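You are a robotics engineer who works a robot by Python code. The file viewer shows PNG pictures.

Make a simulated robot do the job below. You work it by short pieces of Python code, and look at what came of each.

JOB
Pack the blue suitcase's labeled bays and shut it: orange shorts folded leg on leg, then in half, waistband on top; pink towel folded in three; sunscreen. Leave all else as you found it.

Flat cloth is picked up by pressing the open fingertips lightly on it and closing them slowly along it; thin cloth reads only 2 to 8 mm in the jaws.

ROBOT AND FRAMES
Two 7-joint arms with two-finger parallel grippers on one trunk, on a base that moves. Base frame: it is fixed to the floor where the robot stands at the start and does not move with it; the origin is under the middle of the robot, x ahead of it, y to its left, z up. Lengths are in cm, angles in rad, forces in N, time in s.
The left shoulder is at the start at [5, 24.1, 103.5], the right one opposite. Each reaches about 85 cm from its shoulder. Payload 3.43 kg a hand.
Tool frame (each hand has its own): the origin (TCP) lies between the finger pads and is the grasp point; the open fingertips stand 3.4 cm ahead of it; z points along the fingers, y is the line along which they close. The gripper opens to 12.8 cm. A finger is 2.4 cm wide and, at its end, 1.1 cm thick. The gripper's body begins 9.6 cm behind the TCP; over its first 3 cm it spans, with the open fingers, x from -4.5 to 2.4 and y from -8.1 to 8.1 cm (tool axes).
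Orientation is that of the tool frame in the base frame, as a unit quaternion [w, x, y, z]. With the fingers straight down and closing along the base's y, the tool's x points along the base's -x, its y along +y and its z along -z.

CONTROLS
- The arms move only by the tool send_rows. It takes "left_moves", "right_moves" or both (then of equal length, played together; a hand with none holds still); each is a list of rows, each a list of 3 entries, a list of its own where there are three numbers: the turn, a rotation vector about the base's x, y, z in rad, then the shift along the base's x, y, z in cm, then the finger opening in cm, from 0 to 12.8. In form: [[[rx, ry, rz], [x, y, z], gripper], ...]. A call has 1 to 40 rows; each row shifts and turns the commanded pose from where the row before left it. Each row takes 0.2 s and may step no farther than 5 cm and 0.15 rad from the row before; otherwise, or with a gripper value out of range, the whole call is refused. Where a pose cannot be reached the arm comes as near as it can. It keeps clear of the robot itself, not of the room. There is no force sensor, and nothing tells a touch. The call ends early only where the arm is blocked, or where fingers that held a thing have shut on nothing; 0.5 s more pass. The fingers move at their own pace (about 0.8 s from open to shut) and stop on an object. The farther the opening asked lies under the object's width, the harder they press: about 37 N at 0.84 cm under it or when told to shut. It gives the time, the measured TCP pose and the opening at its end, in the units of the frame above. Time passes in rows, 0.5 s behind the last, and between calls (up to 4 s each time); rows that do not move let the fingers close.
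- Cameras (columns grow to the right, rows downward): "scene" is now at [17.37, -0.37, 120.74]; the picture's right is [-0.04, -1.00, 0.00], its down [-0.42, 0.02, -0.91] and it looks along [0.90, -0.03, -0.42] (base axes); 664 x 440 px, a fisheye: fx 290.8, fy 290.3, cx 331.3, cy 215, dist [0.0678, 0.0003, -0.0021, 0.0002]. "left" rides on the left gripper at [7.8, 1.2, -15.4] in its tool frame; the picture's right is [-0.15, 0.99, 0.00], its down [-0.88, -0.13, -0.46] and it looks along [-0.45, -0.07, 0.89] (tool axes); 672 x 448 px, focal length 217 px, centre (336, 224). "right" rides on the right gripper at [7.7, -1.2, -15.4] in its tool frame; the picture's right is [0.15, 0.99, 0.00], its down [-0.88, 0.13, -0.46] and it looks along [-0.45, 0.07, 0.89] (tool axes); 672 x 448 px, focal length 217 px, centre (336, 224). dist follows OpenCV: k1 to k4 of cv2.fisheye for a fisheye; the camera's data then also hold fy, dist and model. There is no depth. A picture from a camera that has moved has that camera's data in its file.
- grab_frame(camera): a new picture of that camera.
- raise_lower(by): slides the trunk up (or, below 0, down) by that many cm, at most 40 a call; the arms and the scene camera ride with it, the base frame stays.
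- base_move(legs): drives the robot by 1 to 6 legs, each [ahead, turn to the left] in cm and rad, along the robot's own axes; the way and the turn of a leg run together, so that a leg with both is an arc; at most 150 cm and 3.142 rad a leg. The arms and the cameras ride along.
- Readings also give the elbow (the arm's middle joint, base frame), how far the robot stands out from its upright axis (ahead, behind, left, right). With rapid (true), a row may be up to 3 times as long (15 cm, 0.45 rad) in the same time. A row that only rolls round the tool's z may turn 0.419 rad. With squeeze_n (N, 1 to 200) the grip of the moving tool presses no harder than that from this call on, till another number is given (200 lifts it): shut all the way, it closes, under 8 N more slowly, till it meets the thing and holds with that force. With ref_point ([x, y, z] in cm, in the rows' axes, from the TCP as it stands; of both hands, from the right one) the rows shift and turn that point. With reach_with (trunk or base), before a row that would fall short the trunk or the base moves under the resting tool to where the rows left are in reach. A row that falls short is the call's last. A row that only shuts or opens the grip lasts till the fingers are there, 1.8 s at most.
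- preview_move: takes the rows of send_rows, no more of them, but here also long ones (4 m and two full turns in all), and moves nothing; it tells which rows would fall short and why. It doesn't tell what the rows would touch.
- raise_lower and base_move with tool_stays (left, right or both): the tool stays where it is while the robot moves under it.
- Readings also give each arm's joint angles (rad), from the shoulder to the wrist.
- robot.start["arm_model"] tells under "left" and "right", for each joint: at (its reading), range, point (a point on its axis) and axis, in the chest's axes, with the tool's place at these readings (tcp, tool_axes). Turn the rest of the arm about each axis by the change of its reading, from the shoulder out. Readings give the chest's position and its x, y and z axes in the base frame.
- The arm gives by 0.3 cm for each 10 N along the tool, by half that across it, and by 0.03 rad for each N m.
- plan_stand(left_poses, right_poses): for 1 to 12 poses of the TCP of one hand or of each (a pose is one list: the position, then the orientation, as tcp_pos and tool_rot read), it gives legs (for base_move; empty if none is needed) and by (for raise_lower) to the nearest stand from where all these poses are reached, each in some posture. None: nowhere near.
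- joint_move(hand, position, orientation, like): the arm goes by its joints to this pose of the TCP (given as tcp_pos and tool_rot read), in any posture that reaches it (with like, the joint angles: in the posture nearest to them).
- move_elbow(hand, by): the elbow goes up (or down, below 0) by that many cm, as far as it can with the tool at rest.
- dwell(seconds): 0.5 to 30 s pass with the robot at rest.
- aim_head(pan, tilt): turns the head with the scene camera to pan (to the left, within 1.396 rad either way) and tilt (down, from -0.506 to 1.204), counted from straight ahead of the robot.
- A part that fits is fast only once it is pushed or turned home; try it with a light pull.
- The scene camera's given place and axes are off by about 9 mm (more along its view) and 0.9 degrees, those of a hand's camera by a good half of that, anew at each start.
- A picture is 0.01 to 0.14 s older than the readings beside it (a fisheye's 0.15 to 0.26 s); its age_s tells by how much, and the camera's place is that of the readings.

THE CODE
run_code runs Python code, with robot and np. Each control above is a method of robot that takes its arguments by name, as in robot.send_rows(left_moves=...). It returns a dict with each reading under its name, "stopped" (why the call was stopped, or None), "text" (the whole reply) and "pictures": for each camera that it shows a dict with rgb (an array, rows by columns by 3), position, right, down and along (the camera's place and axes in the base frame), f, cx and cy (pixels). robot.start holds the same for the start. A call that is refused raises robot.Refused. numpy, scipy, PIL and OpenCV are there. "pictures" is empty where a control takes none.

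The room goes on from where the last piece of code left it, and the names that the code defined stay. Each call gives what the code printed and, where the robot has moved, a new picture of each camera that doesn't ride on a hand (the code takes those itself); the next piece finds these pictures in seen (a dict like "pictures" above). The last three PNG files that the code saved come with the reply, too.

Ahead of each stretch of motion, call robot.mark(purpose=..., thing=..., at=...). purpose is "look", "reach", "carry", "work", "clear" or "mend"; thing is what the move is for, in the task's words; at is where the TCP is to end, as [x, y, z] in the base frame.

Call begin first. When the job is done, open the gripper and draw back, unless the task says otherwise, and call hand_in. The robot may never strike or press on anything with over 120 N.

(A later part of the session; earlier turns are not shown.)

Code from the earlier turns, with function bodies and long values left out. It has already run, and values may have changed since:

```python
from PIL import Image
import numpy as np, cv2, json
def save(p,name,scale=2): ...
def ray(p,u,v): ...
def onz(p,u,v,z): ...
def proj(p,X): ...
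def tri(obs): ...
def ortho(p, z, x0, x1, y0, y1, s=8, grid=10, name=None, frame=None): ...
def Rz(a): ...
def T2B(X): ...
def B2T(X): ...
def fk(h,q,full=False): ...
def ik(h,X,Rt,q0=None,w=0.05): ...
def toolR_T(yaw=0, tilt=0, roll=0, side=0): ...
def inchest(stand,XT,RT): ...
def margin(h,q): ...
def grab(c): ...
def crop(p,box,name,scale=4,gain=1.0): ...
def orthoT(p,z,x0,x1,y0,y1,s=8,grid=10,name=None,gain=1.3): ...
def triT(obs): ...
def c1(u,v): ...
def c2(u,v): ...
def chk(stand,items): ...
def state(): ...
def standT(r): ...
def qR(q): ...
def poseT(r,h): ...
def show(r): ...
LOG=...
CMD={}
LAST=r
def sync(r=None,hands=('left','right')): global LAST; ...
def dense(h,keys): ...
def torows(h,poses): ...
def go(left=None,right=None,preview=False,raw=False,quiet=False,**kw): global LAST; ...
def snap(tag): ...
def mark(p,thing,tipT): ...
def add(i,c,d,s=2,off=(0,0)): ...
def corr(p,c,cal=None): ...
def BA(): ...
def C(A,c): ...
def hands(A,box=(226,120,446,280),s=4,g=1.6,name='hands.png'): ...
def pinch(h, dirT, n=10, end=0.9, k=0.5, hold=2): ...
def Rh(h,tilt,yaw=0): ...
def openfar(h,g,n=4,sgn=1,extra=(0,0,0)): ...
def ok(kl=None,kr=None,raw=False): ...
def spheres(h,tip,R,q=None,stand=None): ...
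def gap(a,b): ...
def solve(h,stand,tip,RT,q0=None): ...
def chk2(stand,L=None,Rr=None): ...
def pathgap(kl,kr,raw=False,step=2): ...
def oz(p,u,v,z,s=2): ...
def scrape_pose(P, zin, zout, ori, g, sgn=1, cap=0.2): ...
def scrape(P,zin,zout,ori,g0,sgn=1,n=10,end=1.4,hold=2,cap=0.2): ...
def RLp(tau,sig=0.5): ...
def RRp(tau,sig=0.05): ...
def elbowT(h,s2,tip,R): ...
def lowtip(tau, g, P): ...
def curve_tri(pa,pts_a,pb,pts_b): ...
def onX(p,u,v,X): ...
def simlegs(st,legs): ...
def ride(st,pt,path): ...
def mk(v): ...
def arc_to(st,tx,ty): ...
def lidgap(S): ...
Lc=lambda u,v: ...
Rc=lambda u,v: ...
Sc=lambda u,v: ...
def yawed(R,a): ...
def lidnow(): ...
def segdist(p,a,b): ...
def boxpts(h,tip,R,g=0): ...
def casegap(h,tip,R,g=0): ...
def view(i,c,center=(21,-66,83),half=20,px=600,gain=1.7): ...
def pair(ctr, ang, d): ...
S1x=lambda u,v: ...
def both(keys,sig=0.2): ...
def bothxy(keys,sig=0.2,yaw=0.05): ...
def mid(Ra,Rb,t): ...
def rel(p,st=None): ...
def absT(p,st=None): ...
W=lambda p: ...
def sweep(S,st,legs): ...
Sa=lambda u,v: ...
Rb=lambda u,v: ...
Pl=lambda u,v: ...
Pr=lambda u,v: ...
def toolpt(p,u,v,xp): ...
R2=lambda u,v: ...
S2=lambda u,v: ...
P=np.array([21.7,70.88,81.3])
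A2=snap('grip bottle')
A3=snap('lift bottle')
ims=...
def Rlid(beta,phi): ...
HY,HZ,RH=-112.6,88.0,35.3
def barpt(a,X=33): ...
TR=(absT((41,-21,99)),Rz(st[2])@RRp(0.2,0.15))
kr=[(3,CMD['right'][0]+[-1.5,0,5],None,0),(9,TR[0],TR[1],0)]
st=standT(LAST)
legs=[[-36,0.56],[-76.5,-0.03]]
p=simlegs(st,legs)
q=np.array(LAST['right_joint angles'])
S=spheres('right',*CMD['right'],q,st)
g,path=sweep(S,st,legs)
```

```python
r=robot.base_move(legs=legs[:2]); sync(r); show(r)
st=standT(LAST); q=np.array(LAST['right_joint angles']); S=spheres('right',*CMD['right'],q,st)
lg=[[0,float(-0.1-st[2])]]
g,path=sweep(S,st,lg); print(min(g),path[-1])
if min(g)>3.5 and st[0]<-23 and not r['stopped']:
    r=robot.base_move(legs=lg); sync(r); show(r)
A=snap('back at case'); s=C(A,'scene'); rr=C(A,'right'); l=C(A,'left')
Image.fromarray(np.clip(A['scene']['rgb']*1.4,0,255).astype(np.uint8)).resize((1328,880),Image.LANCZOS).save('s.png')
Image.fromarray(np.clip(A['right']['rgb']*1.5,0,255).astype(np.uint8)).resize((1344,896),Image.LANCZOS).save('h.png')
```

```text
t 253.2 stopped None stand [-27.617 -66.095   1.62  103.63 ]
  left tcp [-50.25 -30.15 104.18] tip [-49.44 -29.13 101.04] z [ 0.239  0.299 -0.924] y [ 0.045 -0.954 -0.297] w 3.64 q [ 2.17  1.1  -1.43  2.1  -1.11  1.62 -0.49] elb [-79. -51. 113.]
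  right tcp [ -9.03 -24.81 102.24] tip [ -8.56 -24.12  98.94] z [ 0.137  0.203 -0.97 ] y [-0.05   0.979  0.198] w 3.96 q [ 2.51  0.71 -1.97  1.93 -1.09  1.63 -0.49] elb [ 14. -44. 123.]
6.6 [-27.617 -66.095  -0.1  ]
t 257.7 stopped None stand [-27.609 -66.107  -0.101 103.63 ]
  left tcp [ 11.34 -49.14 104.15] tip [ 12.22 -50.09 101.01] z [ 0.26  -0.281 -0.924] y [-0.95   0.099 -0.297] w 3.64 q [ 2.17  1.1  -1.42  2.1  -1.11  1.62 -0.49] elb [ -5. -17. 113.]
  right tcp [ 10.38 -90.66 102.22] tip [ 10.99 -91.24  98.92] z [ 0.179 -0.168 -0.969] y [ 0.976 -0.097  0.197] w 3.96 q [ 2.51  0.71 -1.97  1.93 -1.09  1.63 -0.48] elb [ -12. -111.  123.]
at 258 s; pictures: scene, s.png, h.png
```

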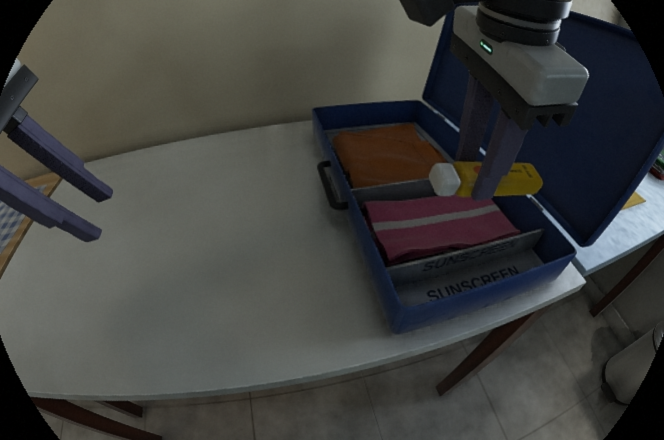

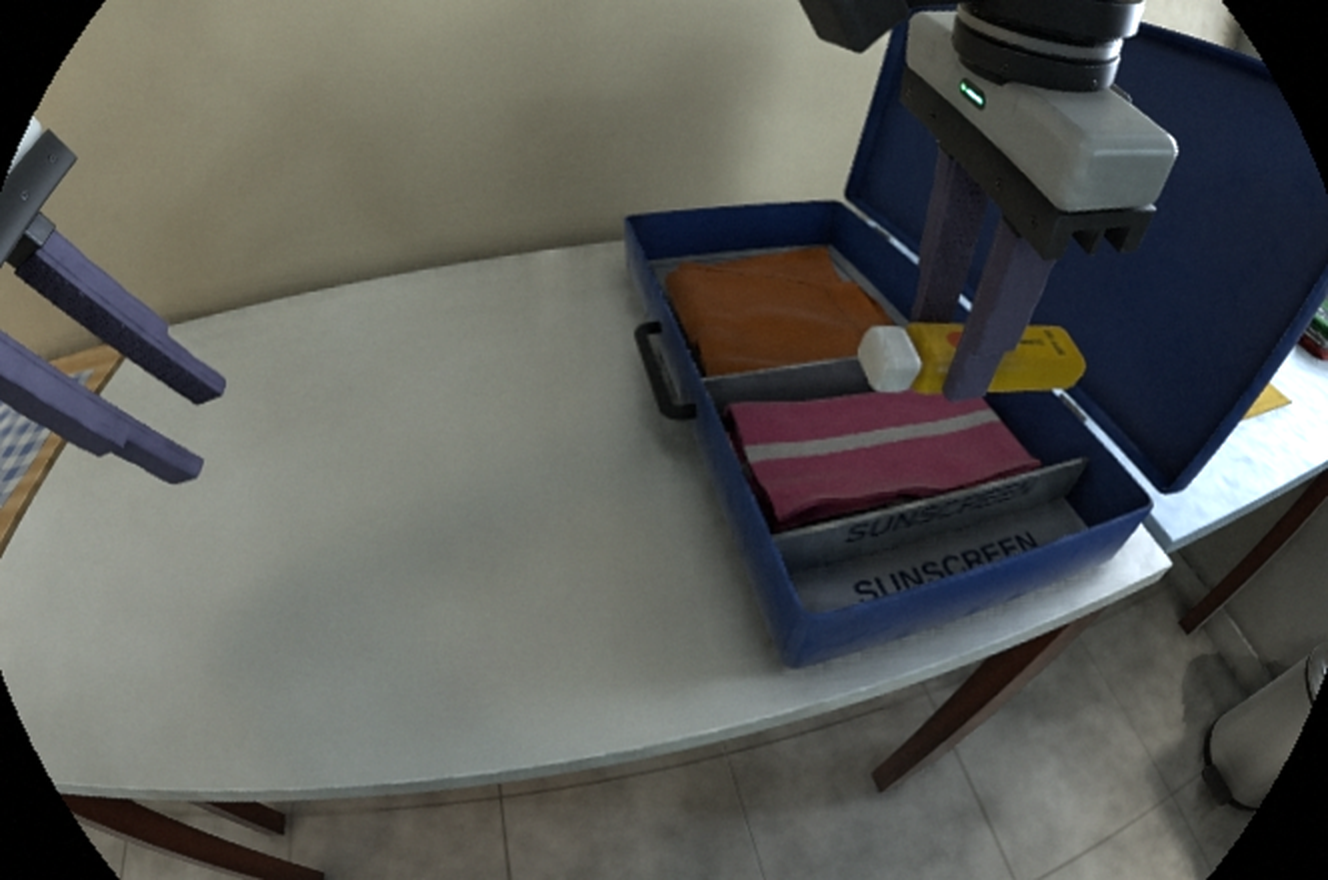

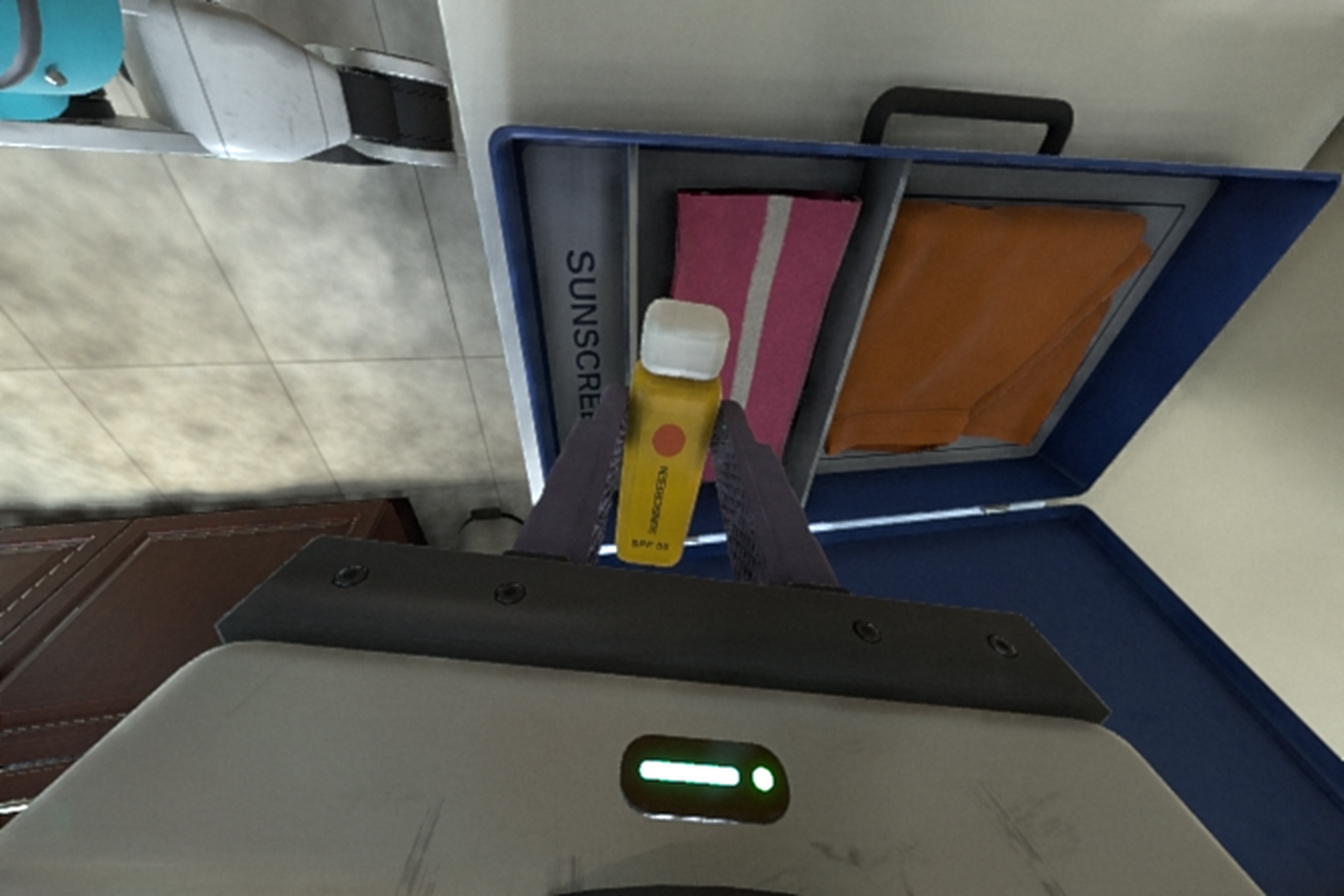

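```python
print('div2',oz(rr,629,150,85.9),oz(rr,629,340,85.9),'front outer',oz(rr,489,150,87.9),oz(rr,540,480,87.9),'foot',oz(rr,523,150,80.6),oz(rr,555,440,80.6))
kr=[(7,(6.95,-93.0,90.5),RRp(0.0,0.02),0)]
st=standT(LAST); q=None
for p in dense('right',kr):
    q,_,_=solve('right',st,p[0],p[1],q); print(lidgap(spheres('right',p[0],p[1],q,st)),end=' ')
if ok(None,kr):
    r=go(None,kr); print(lidnow())
    A2=snap('over bay 3'); s2=C(A2,'scene'); r2=C(A2,'right')
    crop(A2['right'],(236,40,436,300),'b.png',4,1.8)
    crop(A2['scene'],(370,170,600,340),'a.png',5,1.8)
```

```text
div2 [ 10.27 -81.33  85.9 ] [ 10.18 -92.81  85.9 ] front outer [  2.89 -81.57  87.9 ] [   2.64 -103.8    87.9 ] foot [  3.88 -81.84  80.6 ] [   3.45 -105.03   80.6 ]
9.7 9.2 8.8 8.5 8.1 7.6 7.2 7 rows {'right_moves': (1.33, 0.037)} every row is in reach
t 259.7 stopped None stand [-27.612 -66.117  -0.101 103.67 ]
  left tcp [ 11.34 -49.16 104.14] tip [ 12.22 -50.11 101.  ] z [ 0.26  -0.281 -0.924] y [-0.95   0.099 -0.297] w 3.64 q [ 2.17  1.1  -1.43  2.1  -1.11  1.62 -0.49] elb [ -5. -17. 113.]
  right tcp [  6.89 -92.96  93.87] tip [  6.89 -93.02  90.47] z [ 0.001 -0.017 -1.   ] y [1.    0.    0.001] w 3.96 q [ 2.37  0.91 -2.04  2.06 -1.09  1.55 -0.65] elb [ -13. -115.  118.]
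  err right [-0.06 -0.02 -0.03] [ 0.003 -0.001  0.   ]
7.2
at 260 s; pictures: scene, b.png, a.png
```

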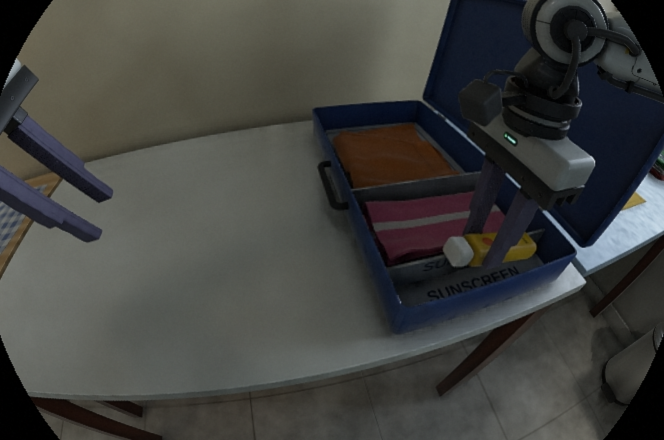

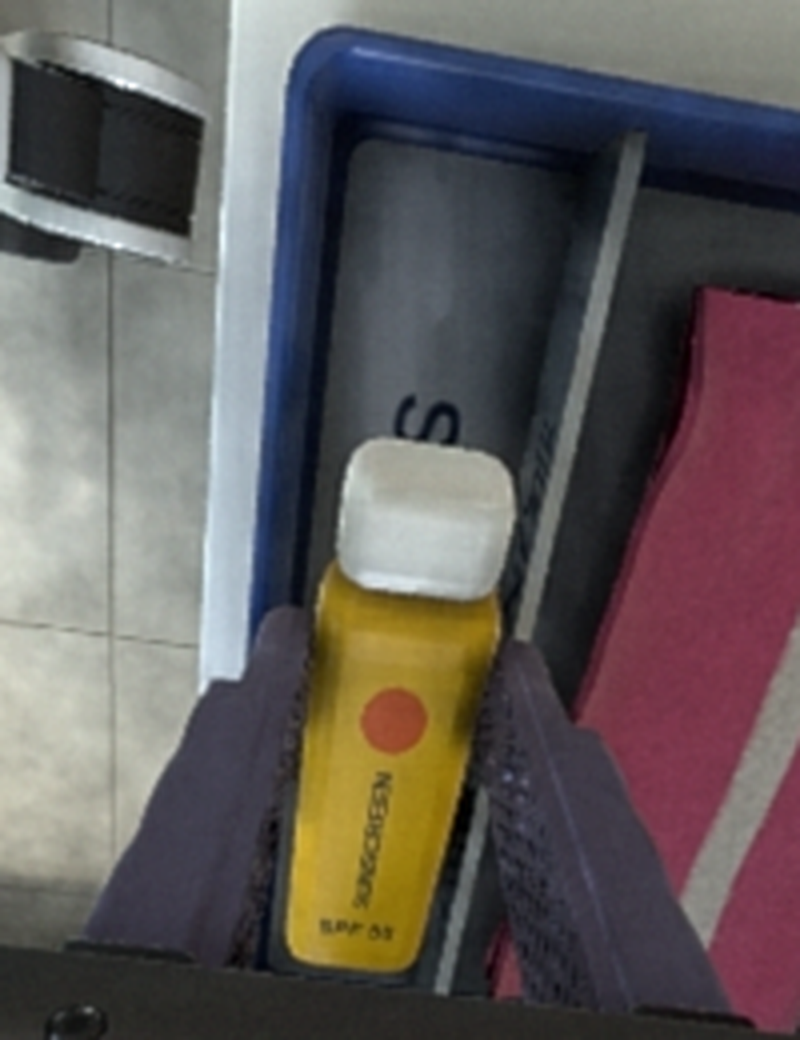

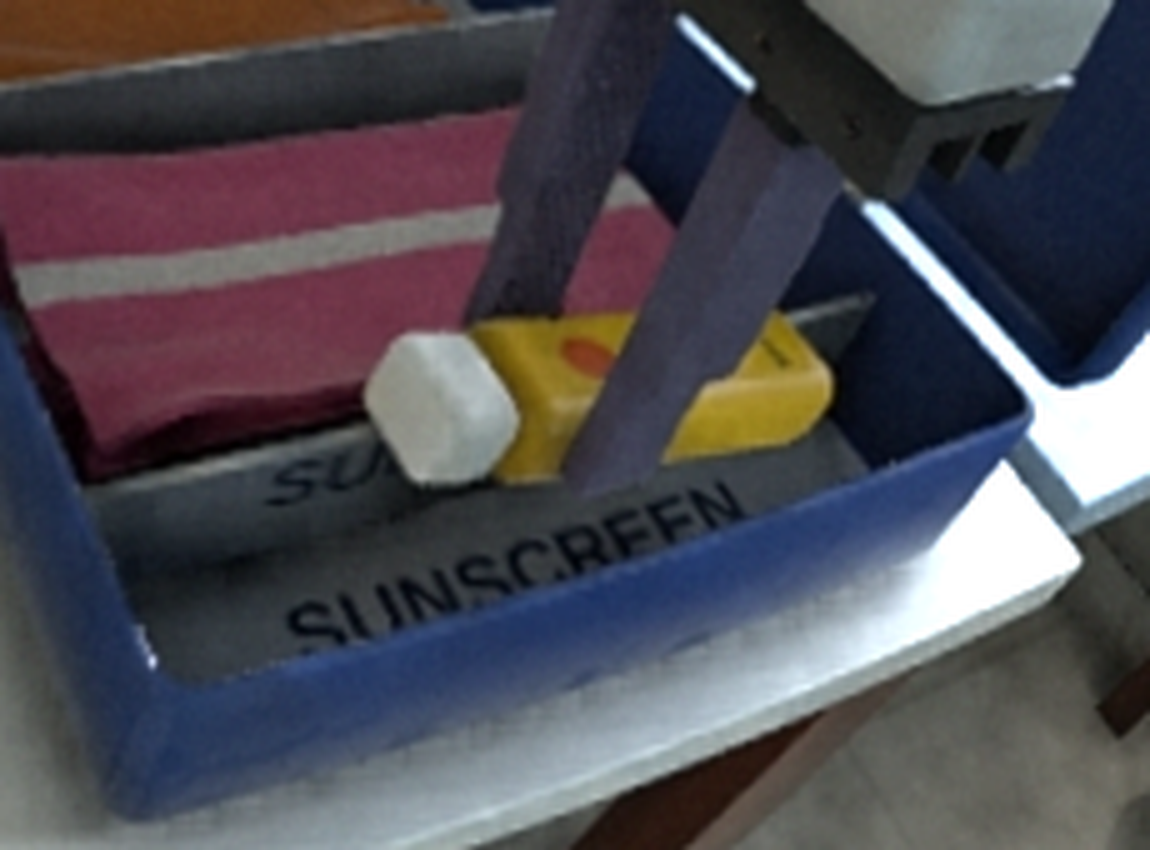

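```python
R2=lambda u,v:(r2,236+u/4,40+v/4)
print('cam',B2T(r2['position']).round(2))
print('div top near',[oz(*R2(u,v),85.9,1) for u,v in ((627,135),(572,390),(517,630),(436,985))],'far',[oz(*R2(u,v),85.9,1) for u,v in ((645,135),(590,390))])
print('div foot',[oz(*R2(u,v),80.6,1) for u,v in ((580,180),(535,400))])
print('front outer',[oz(*R2(u,v),87.9,1) for u,v in ((287,100),(268,380),(250,650))],'inner top?',[oz(*R2(u,v),87.9,1) for u,v in ((305,110),(286,380))])
print('front foot',[oz(*R2(u,v),80.6,1) for u,v in ((347,170),(326,380),(305,590))])
Xt,Rt=poseT(LAST,'right')
print('finger outer tips',[toolpt(*R2(u,v),1.0) for u,v in ((262,625),(243,675),(545,665),(570,722))],'steps',[toolpt(*R2(u,v),1.2) for u,v in ((210,683),(602,735))])
# heights from two views
print('div end',triT([R2(636,133),(rr,633/2,146/2)]),'S top',triT([R2(400,405),(rr,570/2,254/2)]))
print('corner L front top',triT([R2(305,48),(rr,496/2,131/2),(s2,370+140/5,170+695/5)]))
```

```text
cam [  5.58 -84.82 109.47]
div top near [array([ 10.25, -81.22,  85.9 ]), array([ 10.32, -86.63,  85.9 ]), array([ 10.31, -93.17,  85.9 ]), array([  10.3 , -106.95,   85.9 ])] far [array([ 10.65, -81.16,  85.9 ]), array([ 10.77, -86.56,  85.9 ])]
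div foot [array([ 10.28, -81.62,  80.6 ]), array([ 10.31, -87.49,  80.6 ])]
front outer [array([  2.88, -81.99,  87.9 ]), array([  2.92, -87.31,  87.9 ]), array([  2.98, -94.08,  87.9 ])] inner top? [array([  3.26, -82.1 ,  87.9 ]), array([  3.33, -87.25,  87.9 ])]
front foot [array([  3.77, -82.37,  80.6 ]), array([  3.8 , -87.89,  80.6 ]), array([  3.82, -94.7 ,  80.6 ])]
finger outer tips [array([ 1.  , -3.28,  2.6 ]), array([ 1.  , -3.26, -0.25]), array([1.  , 3.15, 2.59]), array([ 1.  ,  3.19, -0.37])] steps [array([ 1.2 , -3.71, -1.25]), array([ 1.2 ,  3.6 , -1.21])]
div end (array([ 10.5, -81.1,  85.7]), [0.02, 0.02]) S top (array([  6.2, -88.5,  79.2]), [0.05, 0.05])
corner L front top (array([  3.3, -80.7,  87.3]), [0.37, 0.06, 0.43])
at 260 s; pictures: none, as the robot has not moved
```

```python
Pb=np.array([6.92,-93.0,83.65])
r=go(None,[(4,Pb+[0,0,1.6],None,0),(7,Pb,None,0)])
A3=snap('bottle down')
crop(A3['right'],(236,40,436,300),'b.png',4,1.8)
crop(A3['scene'],(370,170,600,340),'a.png',5,1.8)
```

```text
t 261.6 stopped None stand [-27.621 -66.115  -0.101 103.57 ]
  left tcp [ 11.34 -49.15 104.15] tip [ 12.22 -50.1  101.01] z [ 0.26  -0.281 -0.924] y [-0.95   0.099 -0.297] w 3.64 q [ 2.17  1.1  -1.42  2.1  -1.11  1.62 -0.49] elb [ -5. -17. 113.]
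  right tcp [  6.9  -92.87  87.16] tip [  6.91 -92.96  83.76] z [ 0.003 -0.026 -1.   ] y [1.    0.003 0.002] w 3.96 q [ 2.26  0.92 -2.12  2.14 -1.24  1.41 -0.59] elb [ -11. -116.  116.]
  err right [-0.01  0.04  0.11] [-0.006 -0.002  0.003]
at 262 s; pictures: scene, b.png, a.png
```

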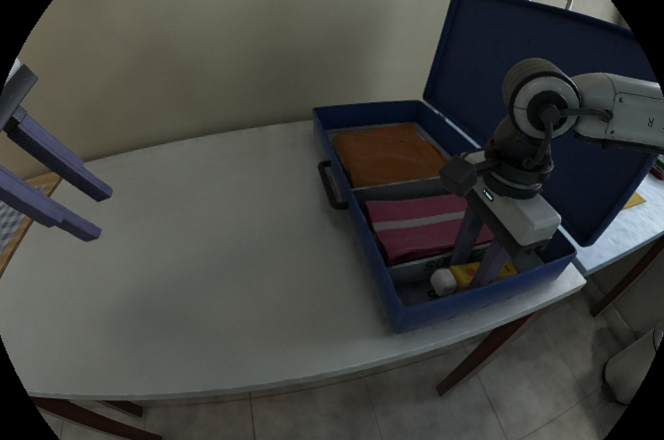

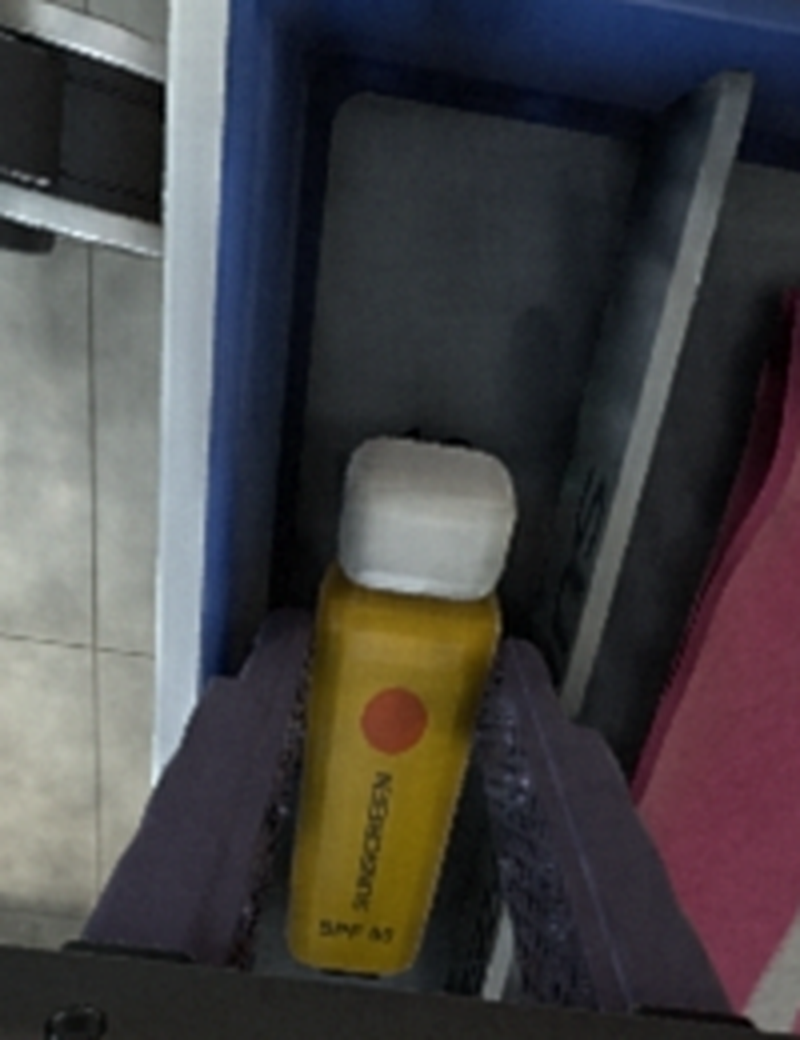

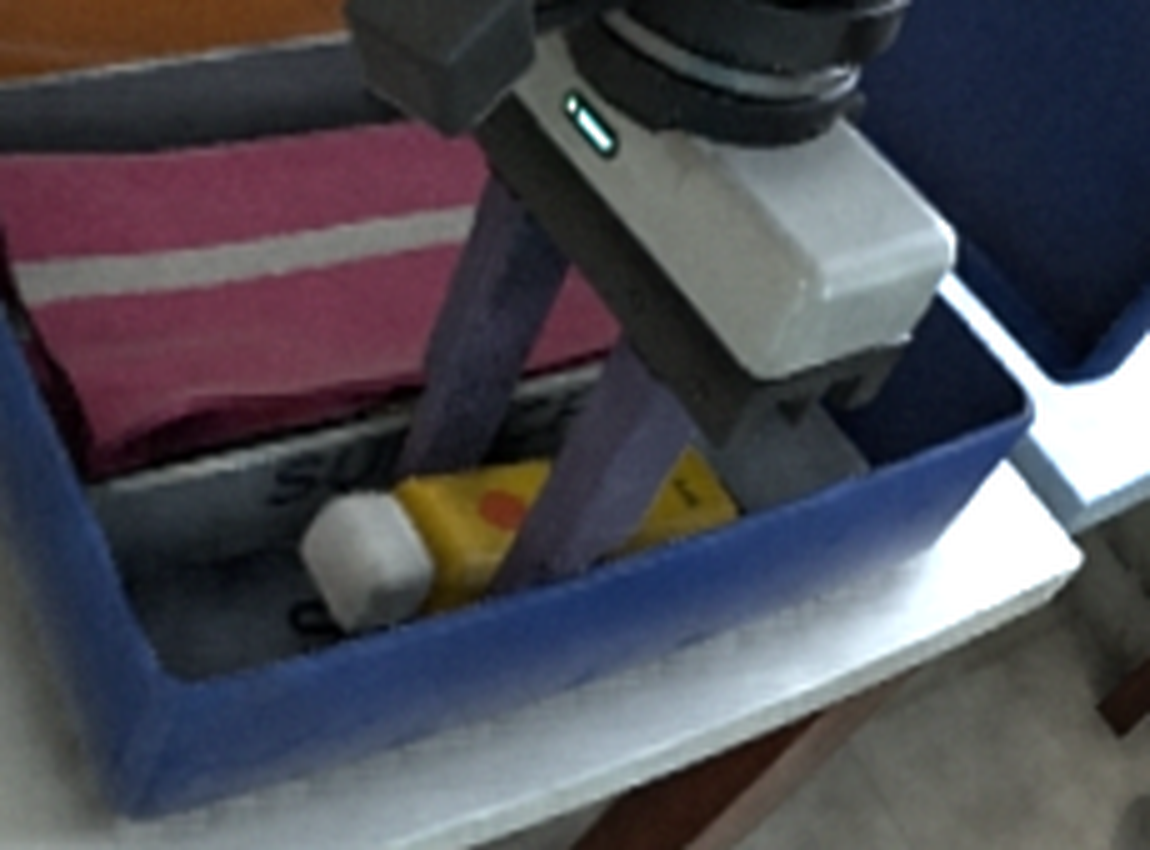

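```python
mark('clear','sunscreen',Pb+[0,0,8])
r=go(None,[(3,None,None,4.35)],raw=False,preview=True)
seq=[(Pb,CMD['right'][1],4.35)]*3+[(Pb+[0,0,z],CMD['right'][1],4.35) for z in (0.6,2.0,4.0,6.3,8.0)]
r=go(None,seq,raw=True)
A3=snap('bottle released')
Image.fromarray(np.clip(A3['right']['rgb']*1.6,0,255).astype(np.uint8)).resize((1344,896),Image.LANCZOS).save('h.png')
crop(A3['scene'],(300,0,664,340),'a.png',3,1.8)
```

```text
3 rows {'right_moves': (0.0, 0.0)} every row is in reach
t 264.2 stopped None stand [-27.612 -66.117  -0.101 103.69 ]
  left tcp [ 11.34 -49.16 104.14] tip [ 12.22 -50.11 101.  ] z [ 0.26  -0.281 -0.924] y [-0.95   0.099 -0.297] w 3.64 q [ 2.17  1.1  -1.43  2.1  -1.11  1.62 -0.49] elb [ -5. -17. 113.]
  right tcp [  6.94 -92.94  94.99] tip [  6.96 -93.    91.59] z [ 0.004 -0.018 -1.   ] y [1.    0.002 0.004] w 4.36 q [ 2.38  0.91 -2.02  2.04 -1.07  1.57 -0.65] elb [ -13. -115.  118.]
  err right [ 0.04  0.   -0.06] [ 0.002 -0.004  0.002]
at 264 s; pictures: scene, h.png, a.png
```

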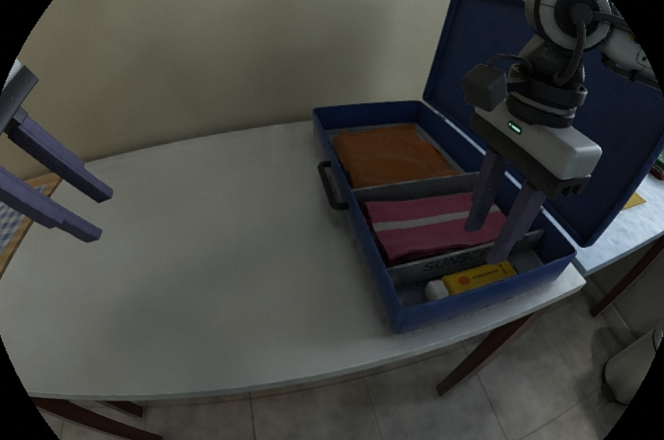

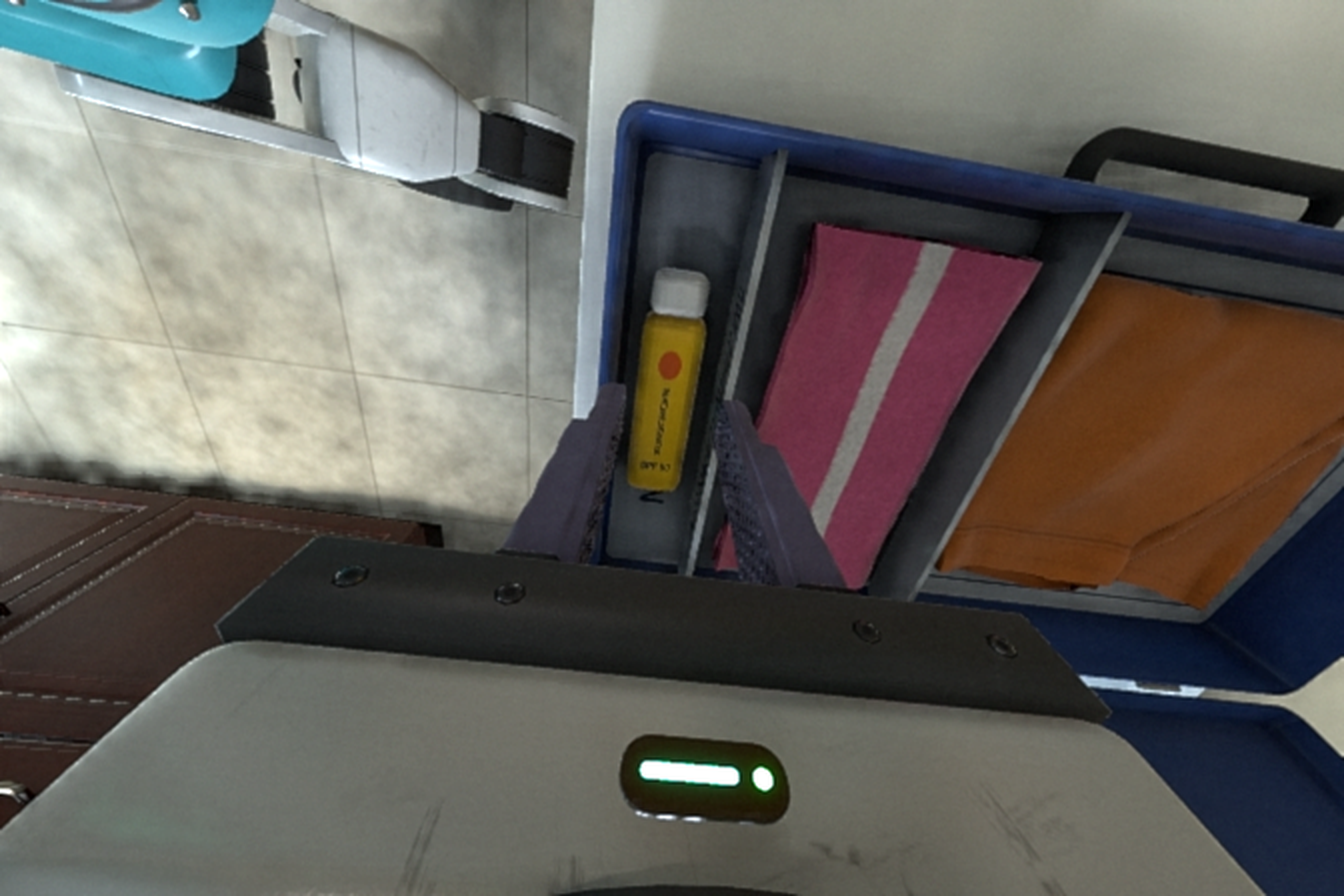

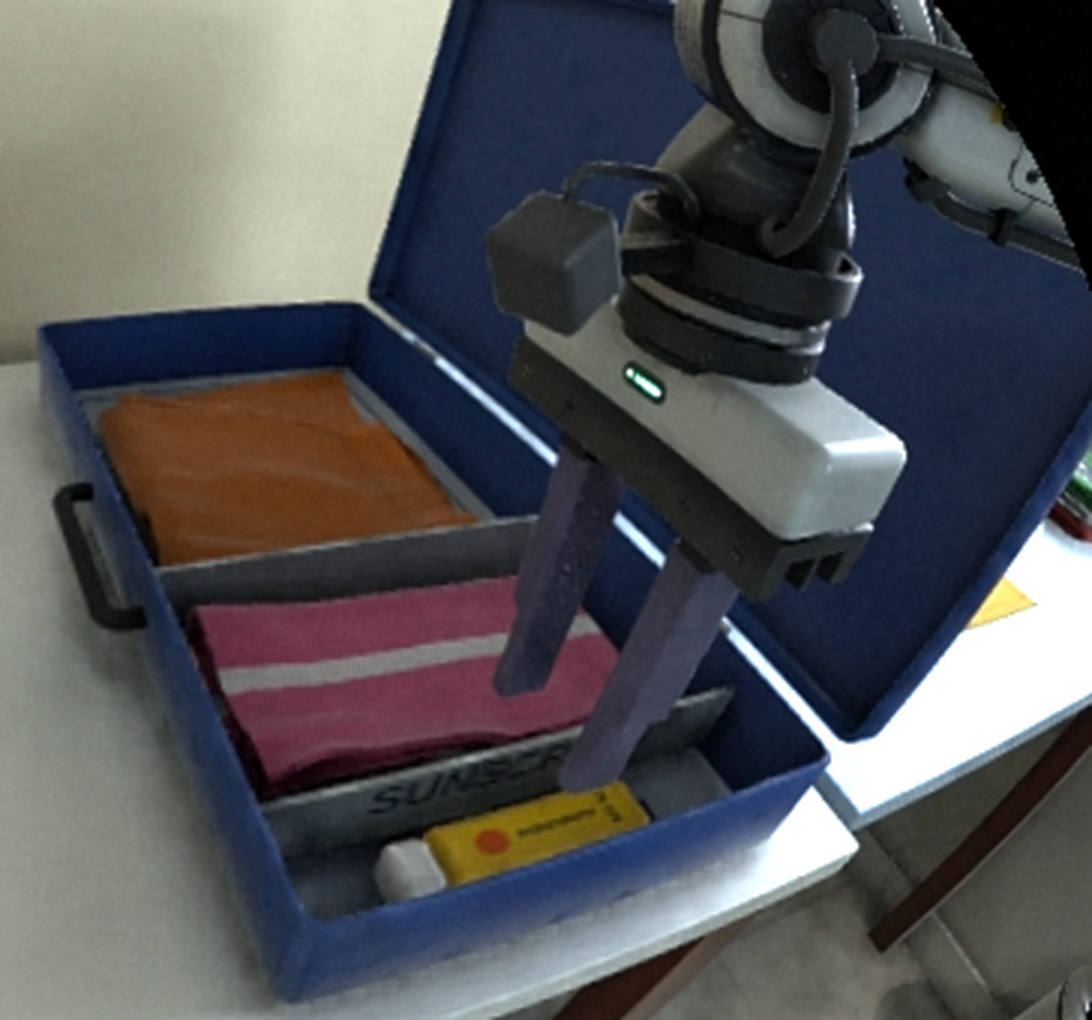

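```python
mark('look','suitcase lid',CMD['right'][0])
r=robot.aim_head(pan=-0.45,tilt=0.36); LAST=r
A4=snap('lid look'); s4=C(A4,'scene')
Image.fromarray(np.clip(A4['scene']['rgb']*1.5,0,255).astype(np.uint8)).resize((1328,880),Image.LANCZOS).save('s.png')
crop(LOG[2]['scene'],(260,70,320,105),'a.png',14,1.2)
crop(A3['right'],(520,310,672,380),'b.png',8,1.3)
```

```text
at 265 s; pictures: scene, s.png, a.png, b.png
```

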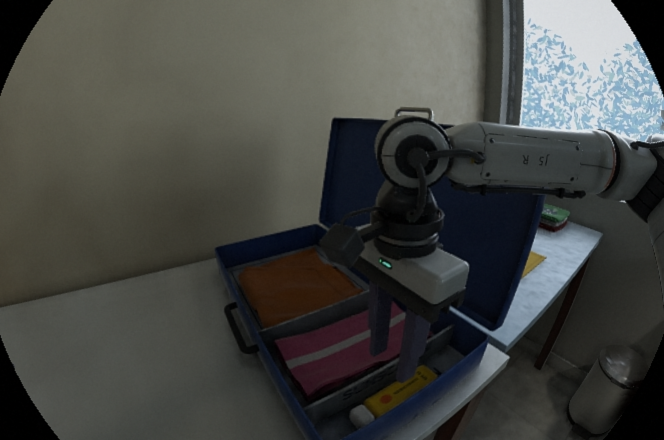

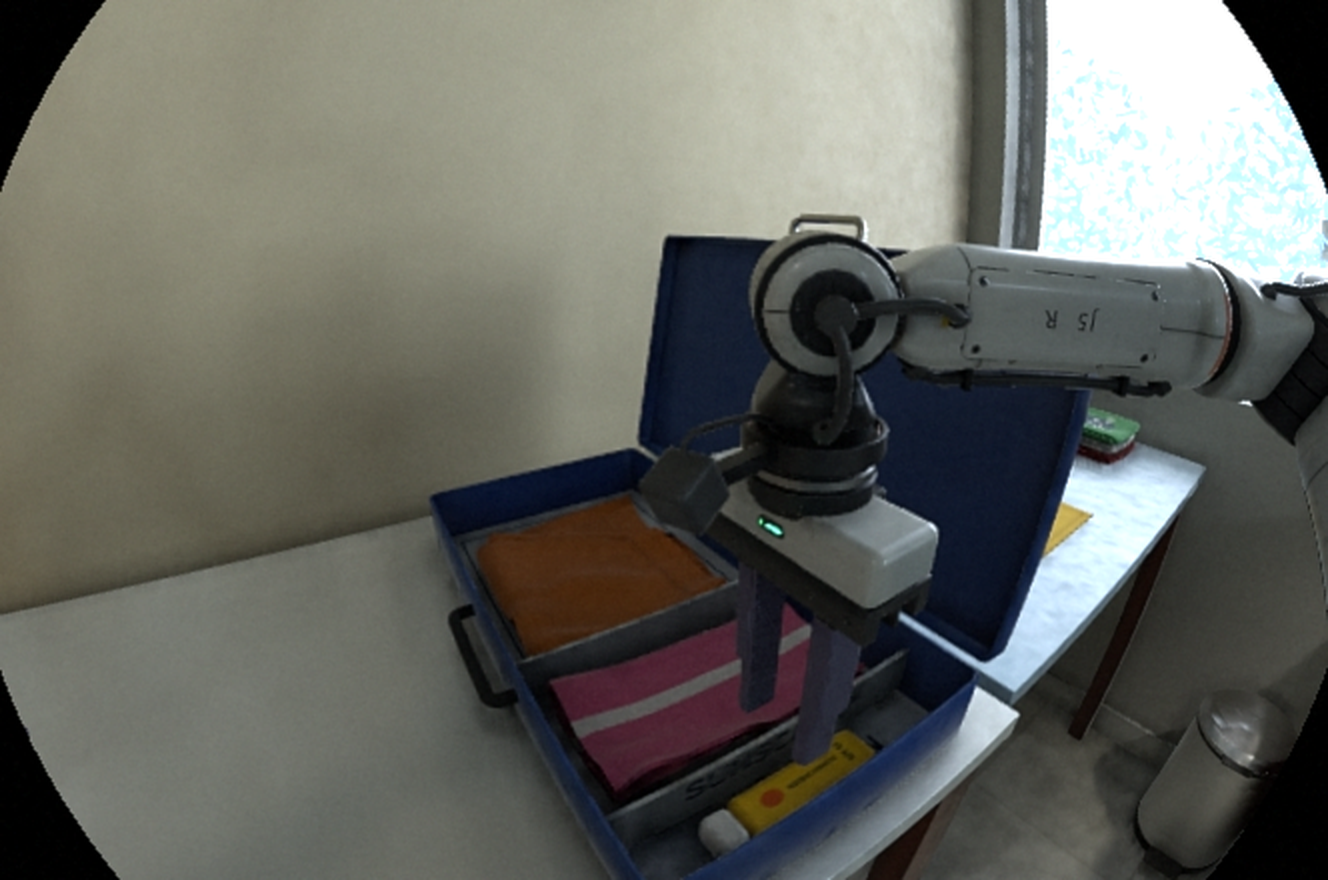

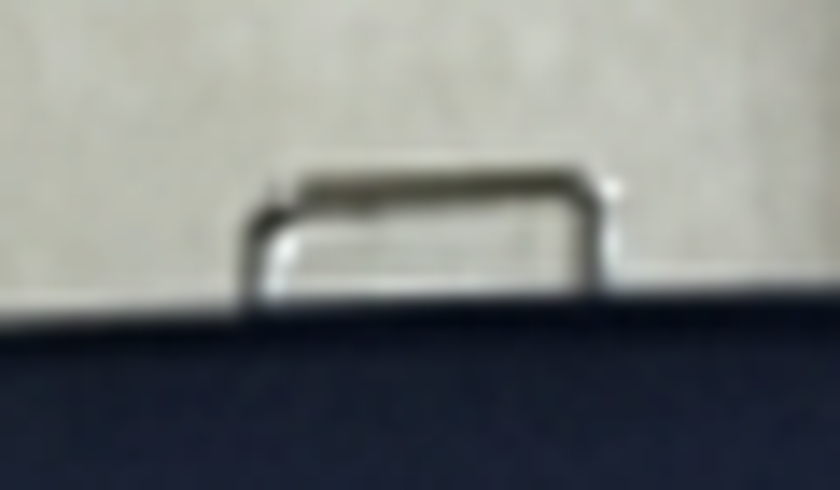

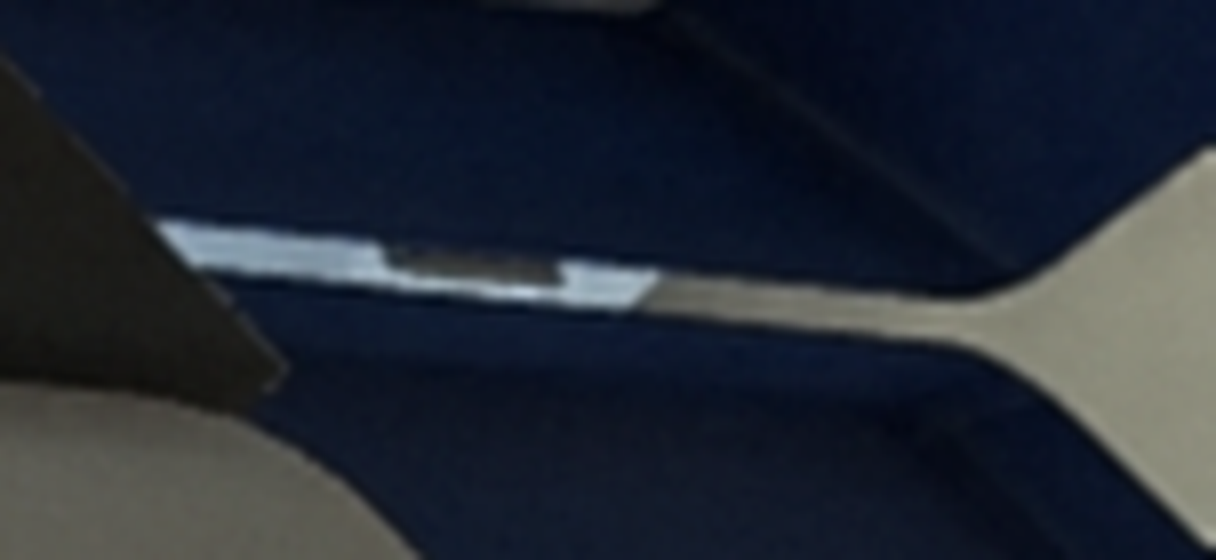

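```python
crop(A4['scene'],(385,95,445,130),'a.png',14,1.4)
crop(A3['scene'],(425,100,560,225),'b.png',7,1.8)
B=LOG[52]; im=[np.array(Image.fromarray(np.clip(B[c]['rgb']*1.6,0,255).astype(np.uint8)).crop(b).resize((1200,450),Image.LANCZOS)) for c,b in (('left',(140,15,380,150)),('right',(280,190,520,280)))]
im[0]=np.array(Image.fromarray(np.clip(B['left']['rgb']*1.6,0,255).astype(np.uint8)).crop((140,15,380,150)).resize((1200,675),Image.LANCZOS))
Image.fromarray(np.vstack(im)).save('c.png')
```

```text
at 265 s; pictures: a.png, b.png, c.png
```

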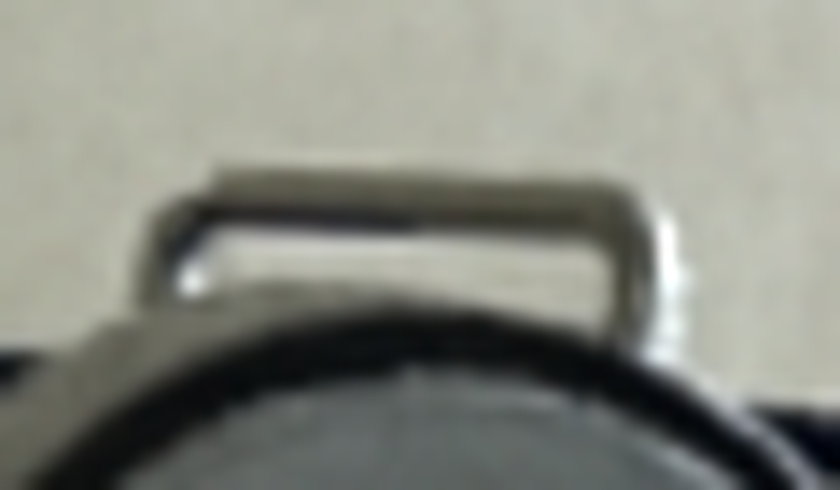

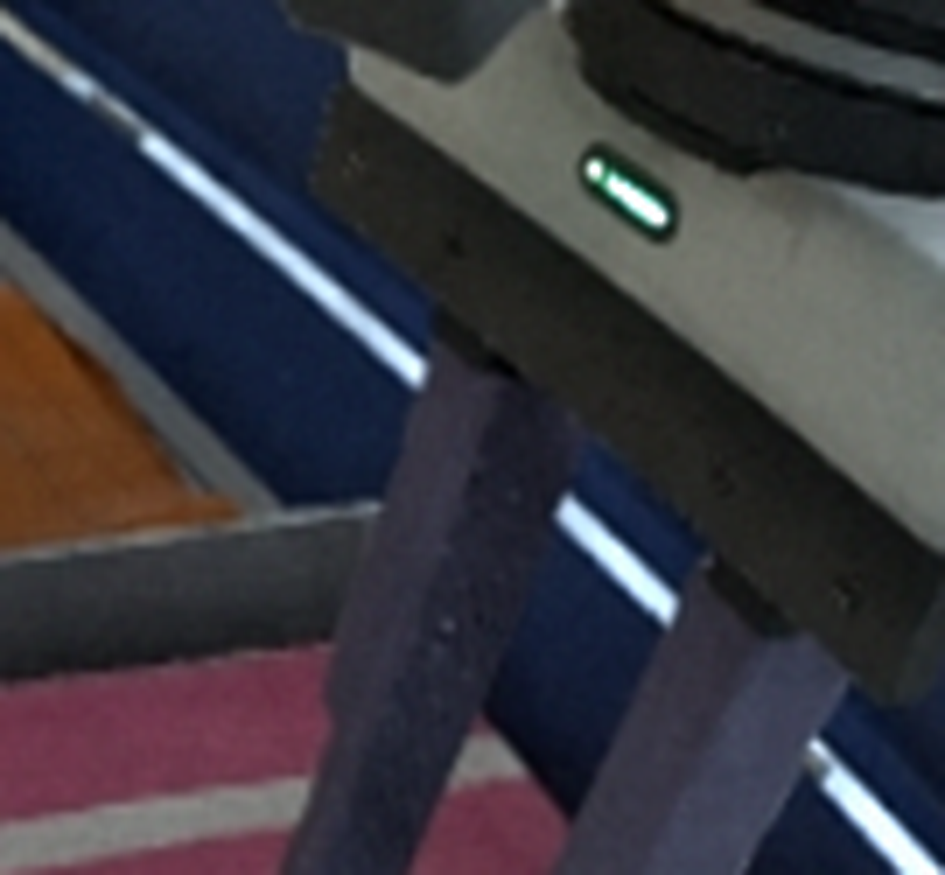

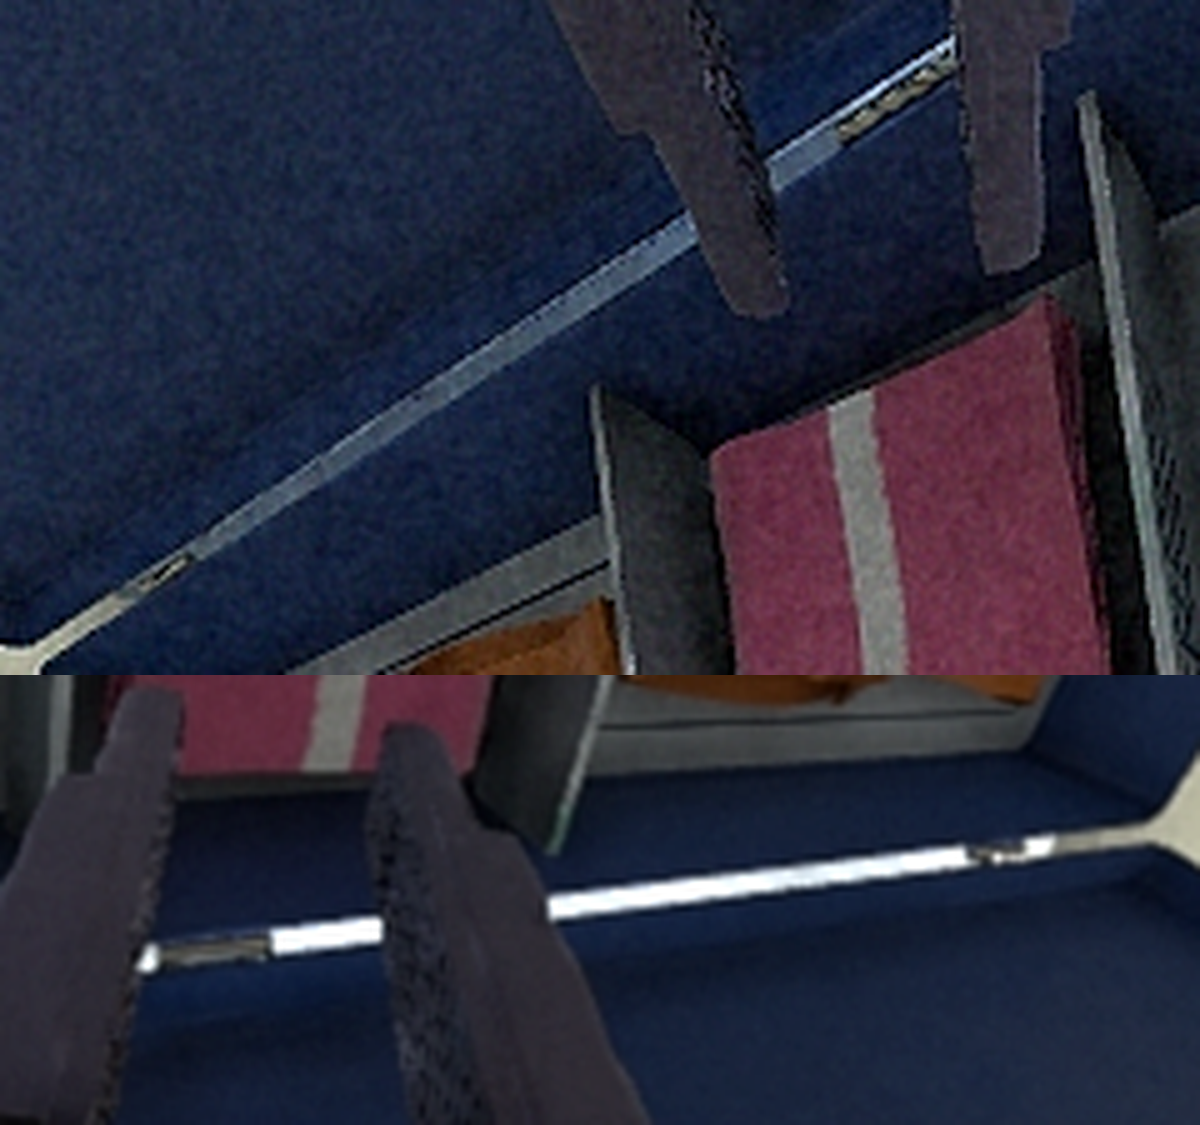

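```python
Bl,Br=C(B,'left'),C(B,'right'); s3=C(A3,'scene'); r3=C(A3,'right')
PL=lambda u,v:(Bl,140+u/5,15+v/5); PR=lambda u,v:(Br,280+u/5,190+(v-675)/5)
print('hinge near (far end)',triT([PL(838,137),PR(271,942)]))
print('hinge far (near end)',triT([PL(190,557),PR(966,853),(r3,520+385/8,310+255/8),(s3,425+143/7,100+138/7)]))
print('hinge far (far end)',triT([PL(138,588),PR(1026,848),(r3,520+562/8,310+270/8),(s3,425+90/7,100+95/7)]))
sO=C(LOG[2],'scene'); H4=lambda u,v:(s4,385+u/14,95+v/14); HO=lambda u,v:(sO,260+u/14,70+v/14)
print('far corner',triT([H4(180,200),HO(265,198)]),'near corner',triT([H4(655,212),HO(605,180)]))
print('lid far top corner',triT([(s4,667/2,236/2),(sO,452/2,190/2)]))
# bar diameter
d=np.linalg.norm(B2T(s4['position'])-[33,-120,122.5]); print('dia',d*(232-172)/14/291)
```

```text
hinge near (far end) (array([  16.8, -113.3,   87.6]), [0.01, 0.01])
hinge far (near end) (array([  49.6, -113.2,   87.7]), [0.04, 0.12, 0.06, 0.14])
hinge far (far end) (array([  54. , -113.4,   87.6]), [0.08, 0.05, 0.14, 0.09])
far corner (array([  38.6, -121.1,  122.6]), [0.07, 0.07]) near corner (array([  28.1, -120.6,  122.6]), [0.11, 0.11])
lid far top corner (array([  64.5, -119.8,  119.9]), [0.0, 0.0])
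dia 0.9502775029816901
at 265 s; pictures: none, as the robot has not moved
```

```python
HY,HZ=-113.3,87.6
bar=np.array([33.0,-120.8,122.6]); Rh=Rlid(0.62,0.0)
pre=bar+(1.2-6)*Rh[:,2]
R0=CMD['right'][1]
kr=[(5,(12,-96,107),mid(R0,Rh,0.35),4.36),(10,(19.5,-104,122),mid(R0,Rh,0.7),4.2),(14,(25.5,-115.0,127.3),mid(R0,Rh,0.95),4.0),(17,pre,Rh,4.0)]
st=standT(LAST); q=None
def lidgap2(S):
    a=np.array([-114.0,88.3]); b=np.array([-119.2,119.3]); out=[]
    for p,r_ in S:
        t=np.clip((p[1:]-a)@(b-a)/((b-a)@(b-a)),0,1); d2=max(np.linalg.norm(p[1:]-(a+t*(b-a)))-1.3,0); dx=max(2.8-p[0],0,p[0]-64.5)
        out.append(np.hypot(d2,dx)-r_)
    return round(float(min(out)),1)
for p in dense('right',kr):
    q,e,er=solve('right',st,p[0],p[1],q); print(p[0].round(1),q.round(2),round(e+30*er,1),lidgap2(spheres('right',p[0],p[1],q,st)))
print(ok(None,kr))
```

```text
[  7.7 -93.2  94.7] [ 2.44  0.94 -2.    2.   -1.03  1.59 -0.6 ] 0.0 8.2
[  8.7 -93.7  97.8] [ 2.49  0.97 -1.98  1.95 -1.01  1.61 -0.54] 0.0 8.7
[  9.7 -94.4 100.9] [ 2.54  0.99 -1.96  1.89 -0.99  1.63 -0.49] 0.0 8.8
[ 10.8 -95.1 104. ] [ 2.58  1.   -1.94  1.83 -0.99  1.64 -0.44] 0.0 9.1
[ 12. -96. 107.] [ 2.61  1.   -1.93  1.76 -0.99  1.64 -0.38] 0.0 9.6
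[ 13.3 -97.1 110.2] [ 2.65  0.99 -1.92  1.68 -1.    1.64 -0.33] 0.0 10.1
[ 14.8 -98.5 113.6] [ 2.67  0.97 -1.92  1.58 -1.01  1.64 -0.29] 0.0 10.7
[  16.4 -100.1  116.9] [ 2.69  0.95 -1.92  1.48 -1.03  1.64 -0.25] 0.0 11.0
[  18.  -102.   119.8] [ 2.71  0.92 -1.92  1.37 -1.06  1.63 -0.22] 0.0 11.3
[  19.5 -104.   122. ] [ 2.71  0.91 -1.93  1.3  -1.09  1.6  -0.18] 0.0 11.5
[  21.  -106.4  123.8] [ 2.71  0.89 -1.94  1.21 -1.12  1.57 -0.15] 0.0 10.4
[  22.6 -109.4  125.6] [ 2.7   0.87 -1.95  1.11 -1.15  1.53 -0.15] 0.0 8.8
[  24.1 -112.4  126.8] [ 2.69  0.86 -1.96  1.02 -1.18  1.49 -0.13] 0.0 7.5
[  25.5 -115.   127.3] [ 2.67  0.87 -1.97  0.98 -1.21  1.43 -0.08] 0.0 6.5
[  26.8 -117.2  127.1] [ 2.63  0.85 -1.97  0.88 -1.2   1.41 -0.13] 0.0 5.6
[  28.  -119.1  126.5] [ 2.59  0.84 -1.97  0.82 -1.2   1.38 -0.16] 0.0 4.8
[  29.1 -120.8  125.4] [ 2.56  0.85 -1.97  0.79 -1.2   1.33 -0.18] 0.0 3.8
17 rows {'right_moves': (3.82, 0.125)} every row is in reach
True
at 265 s; pictures: scene
```

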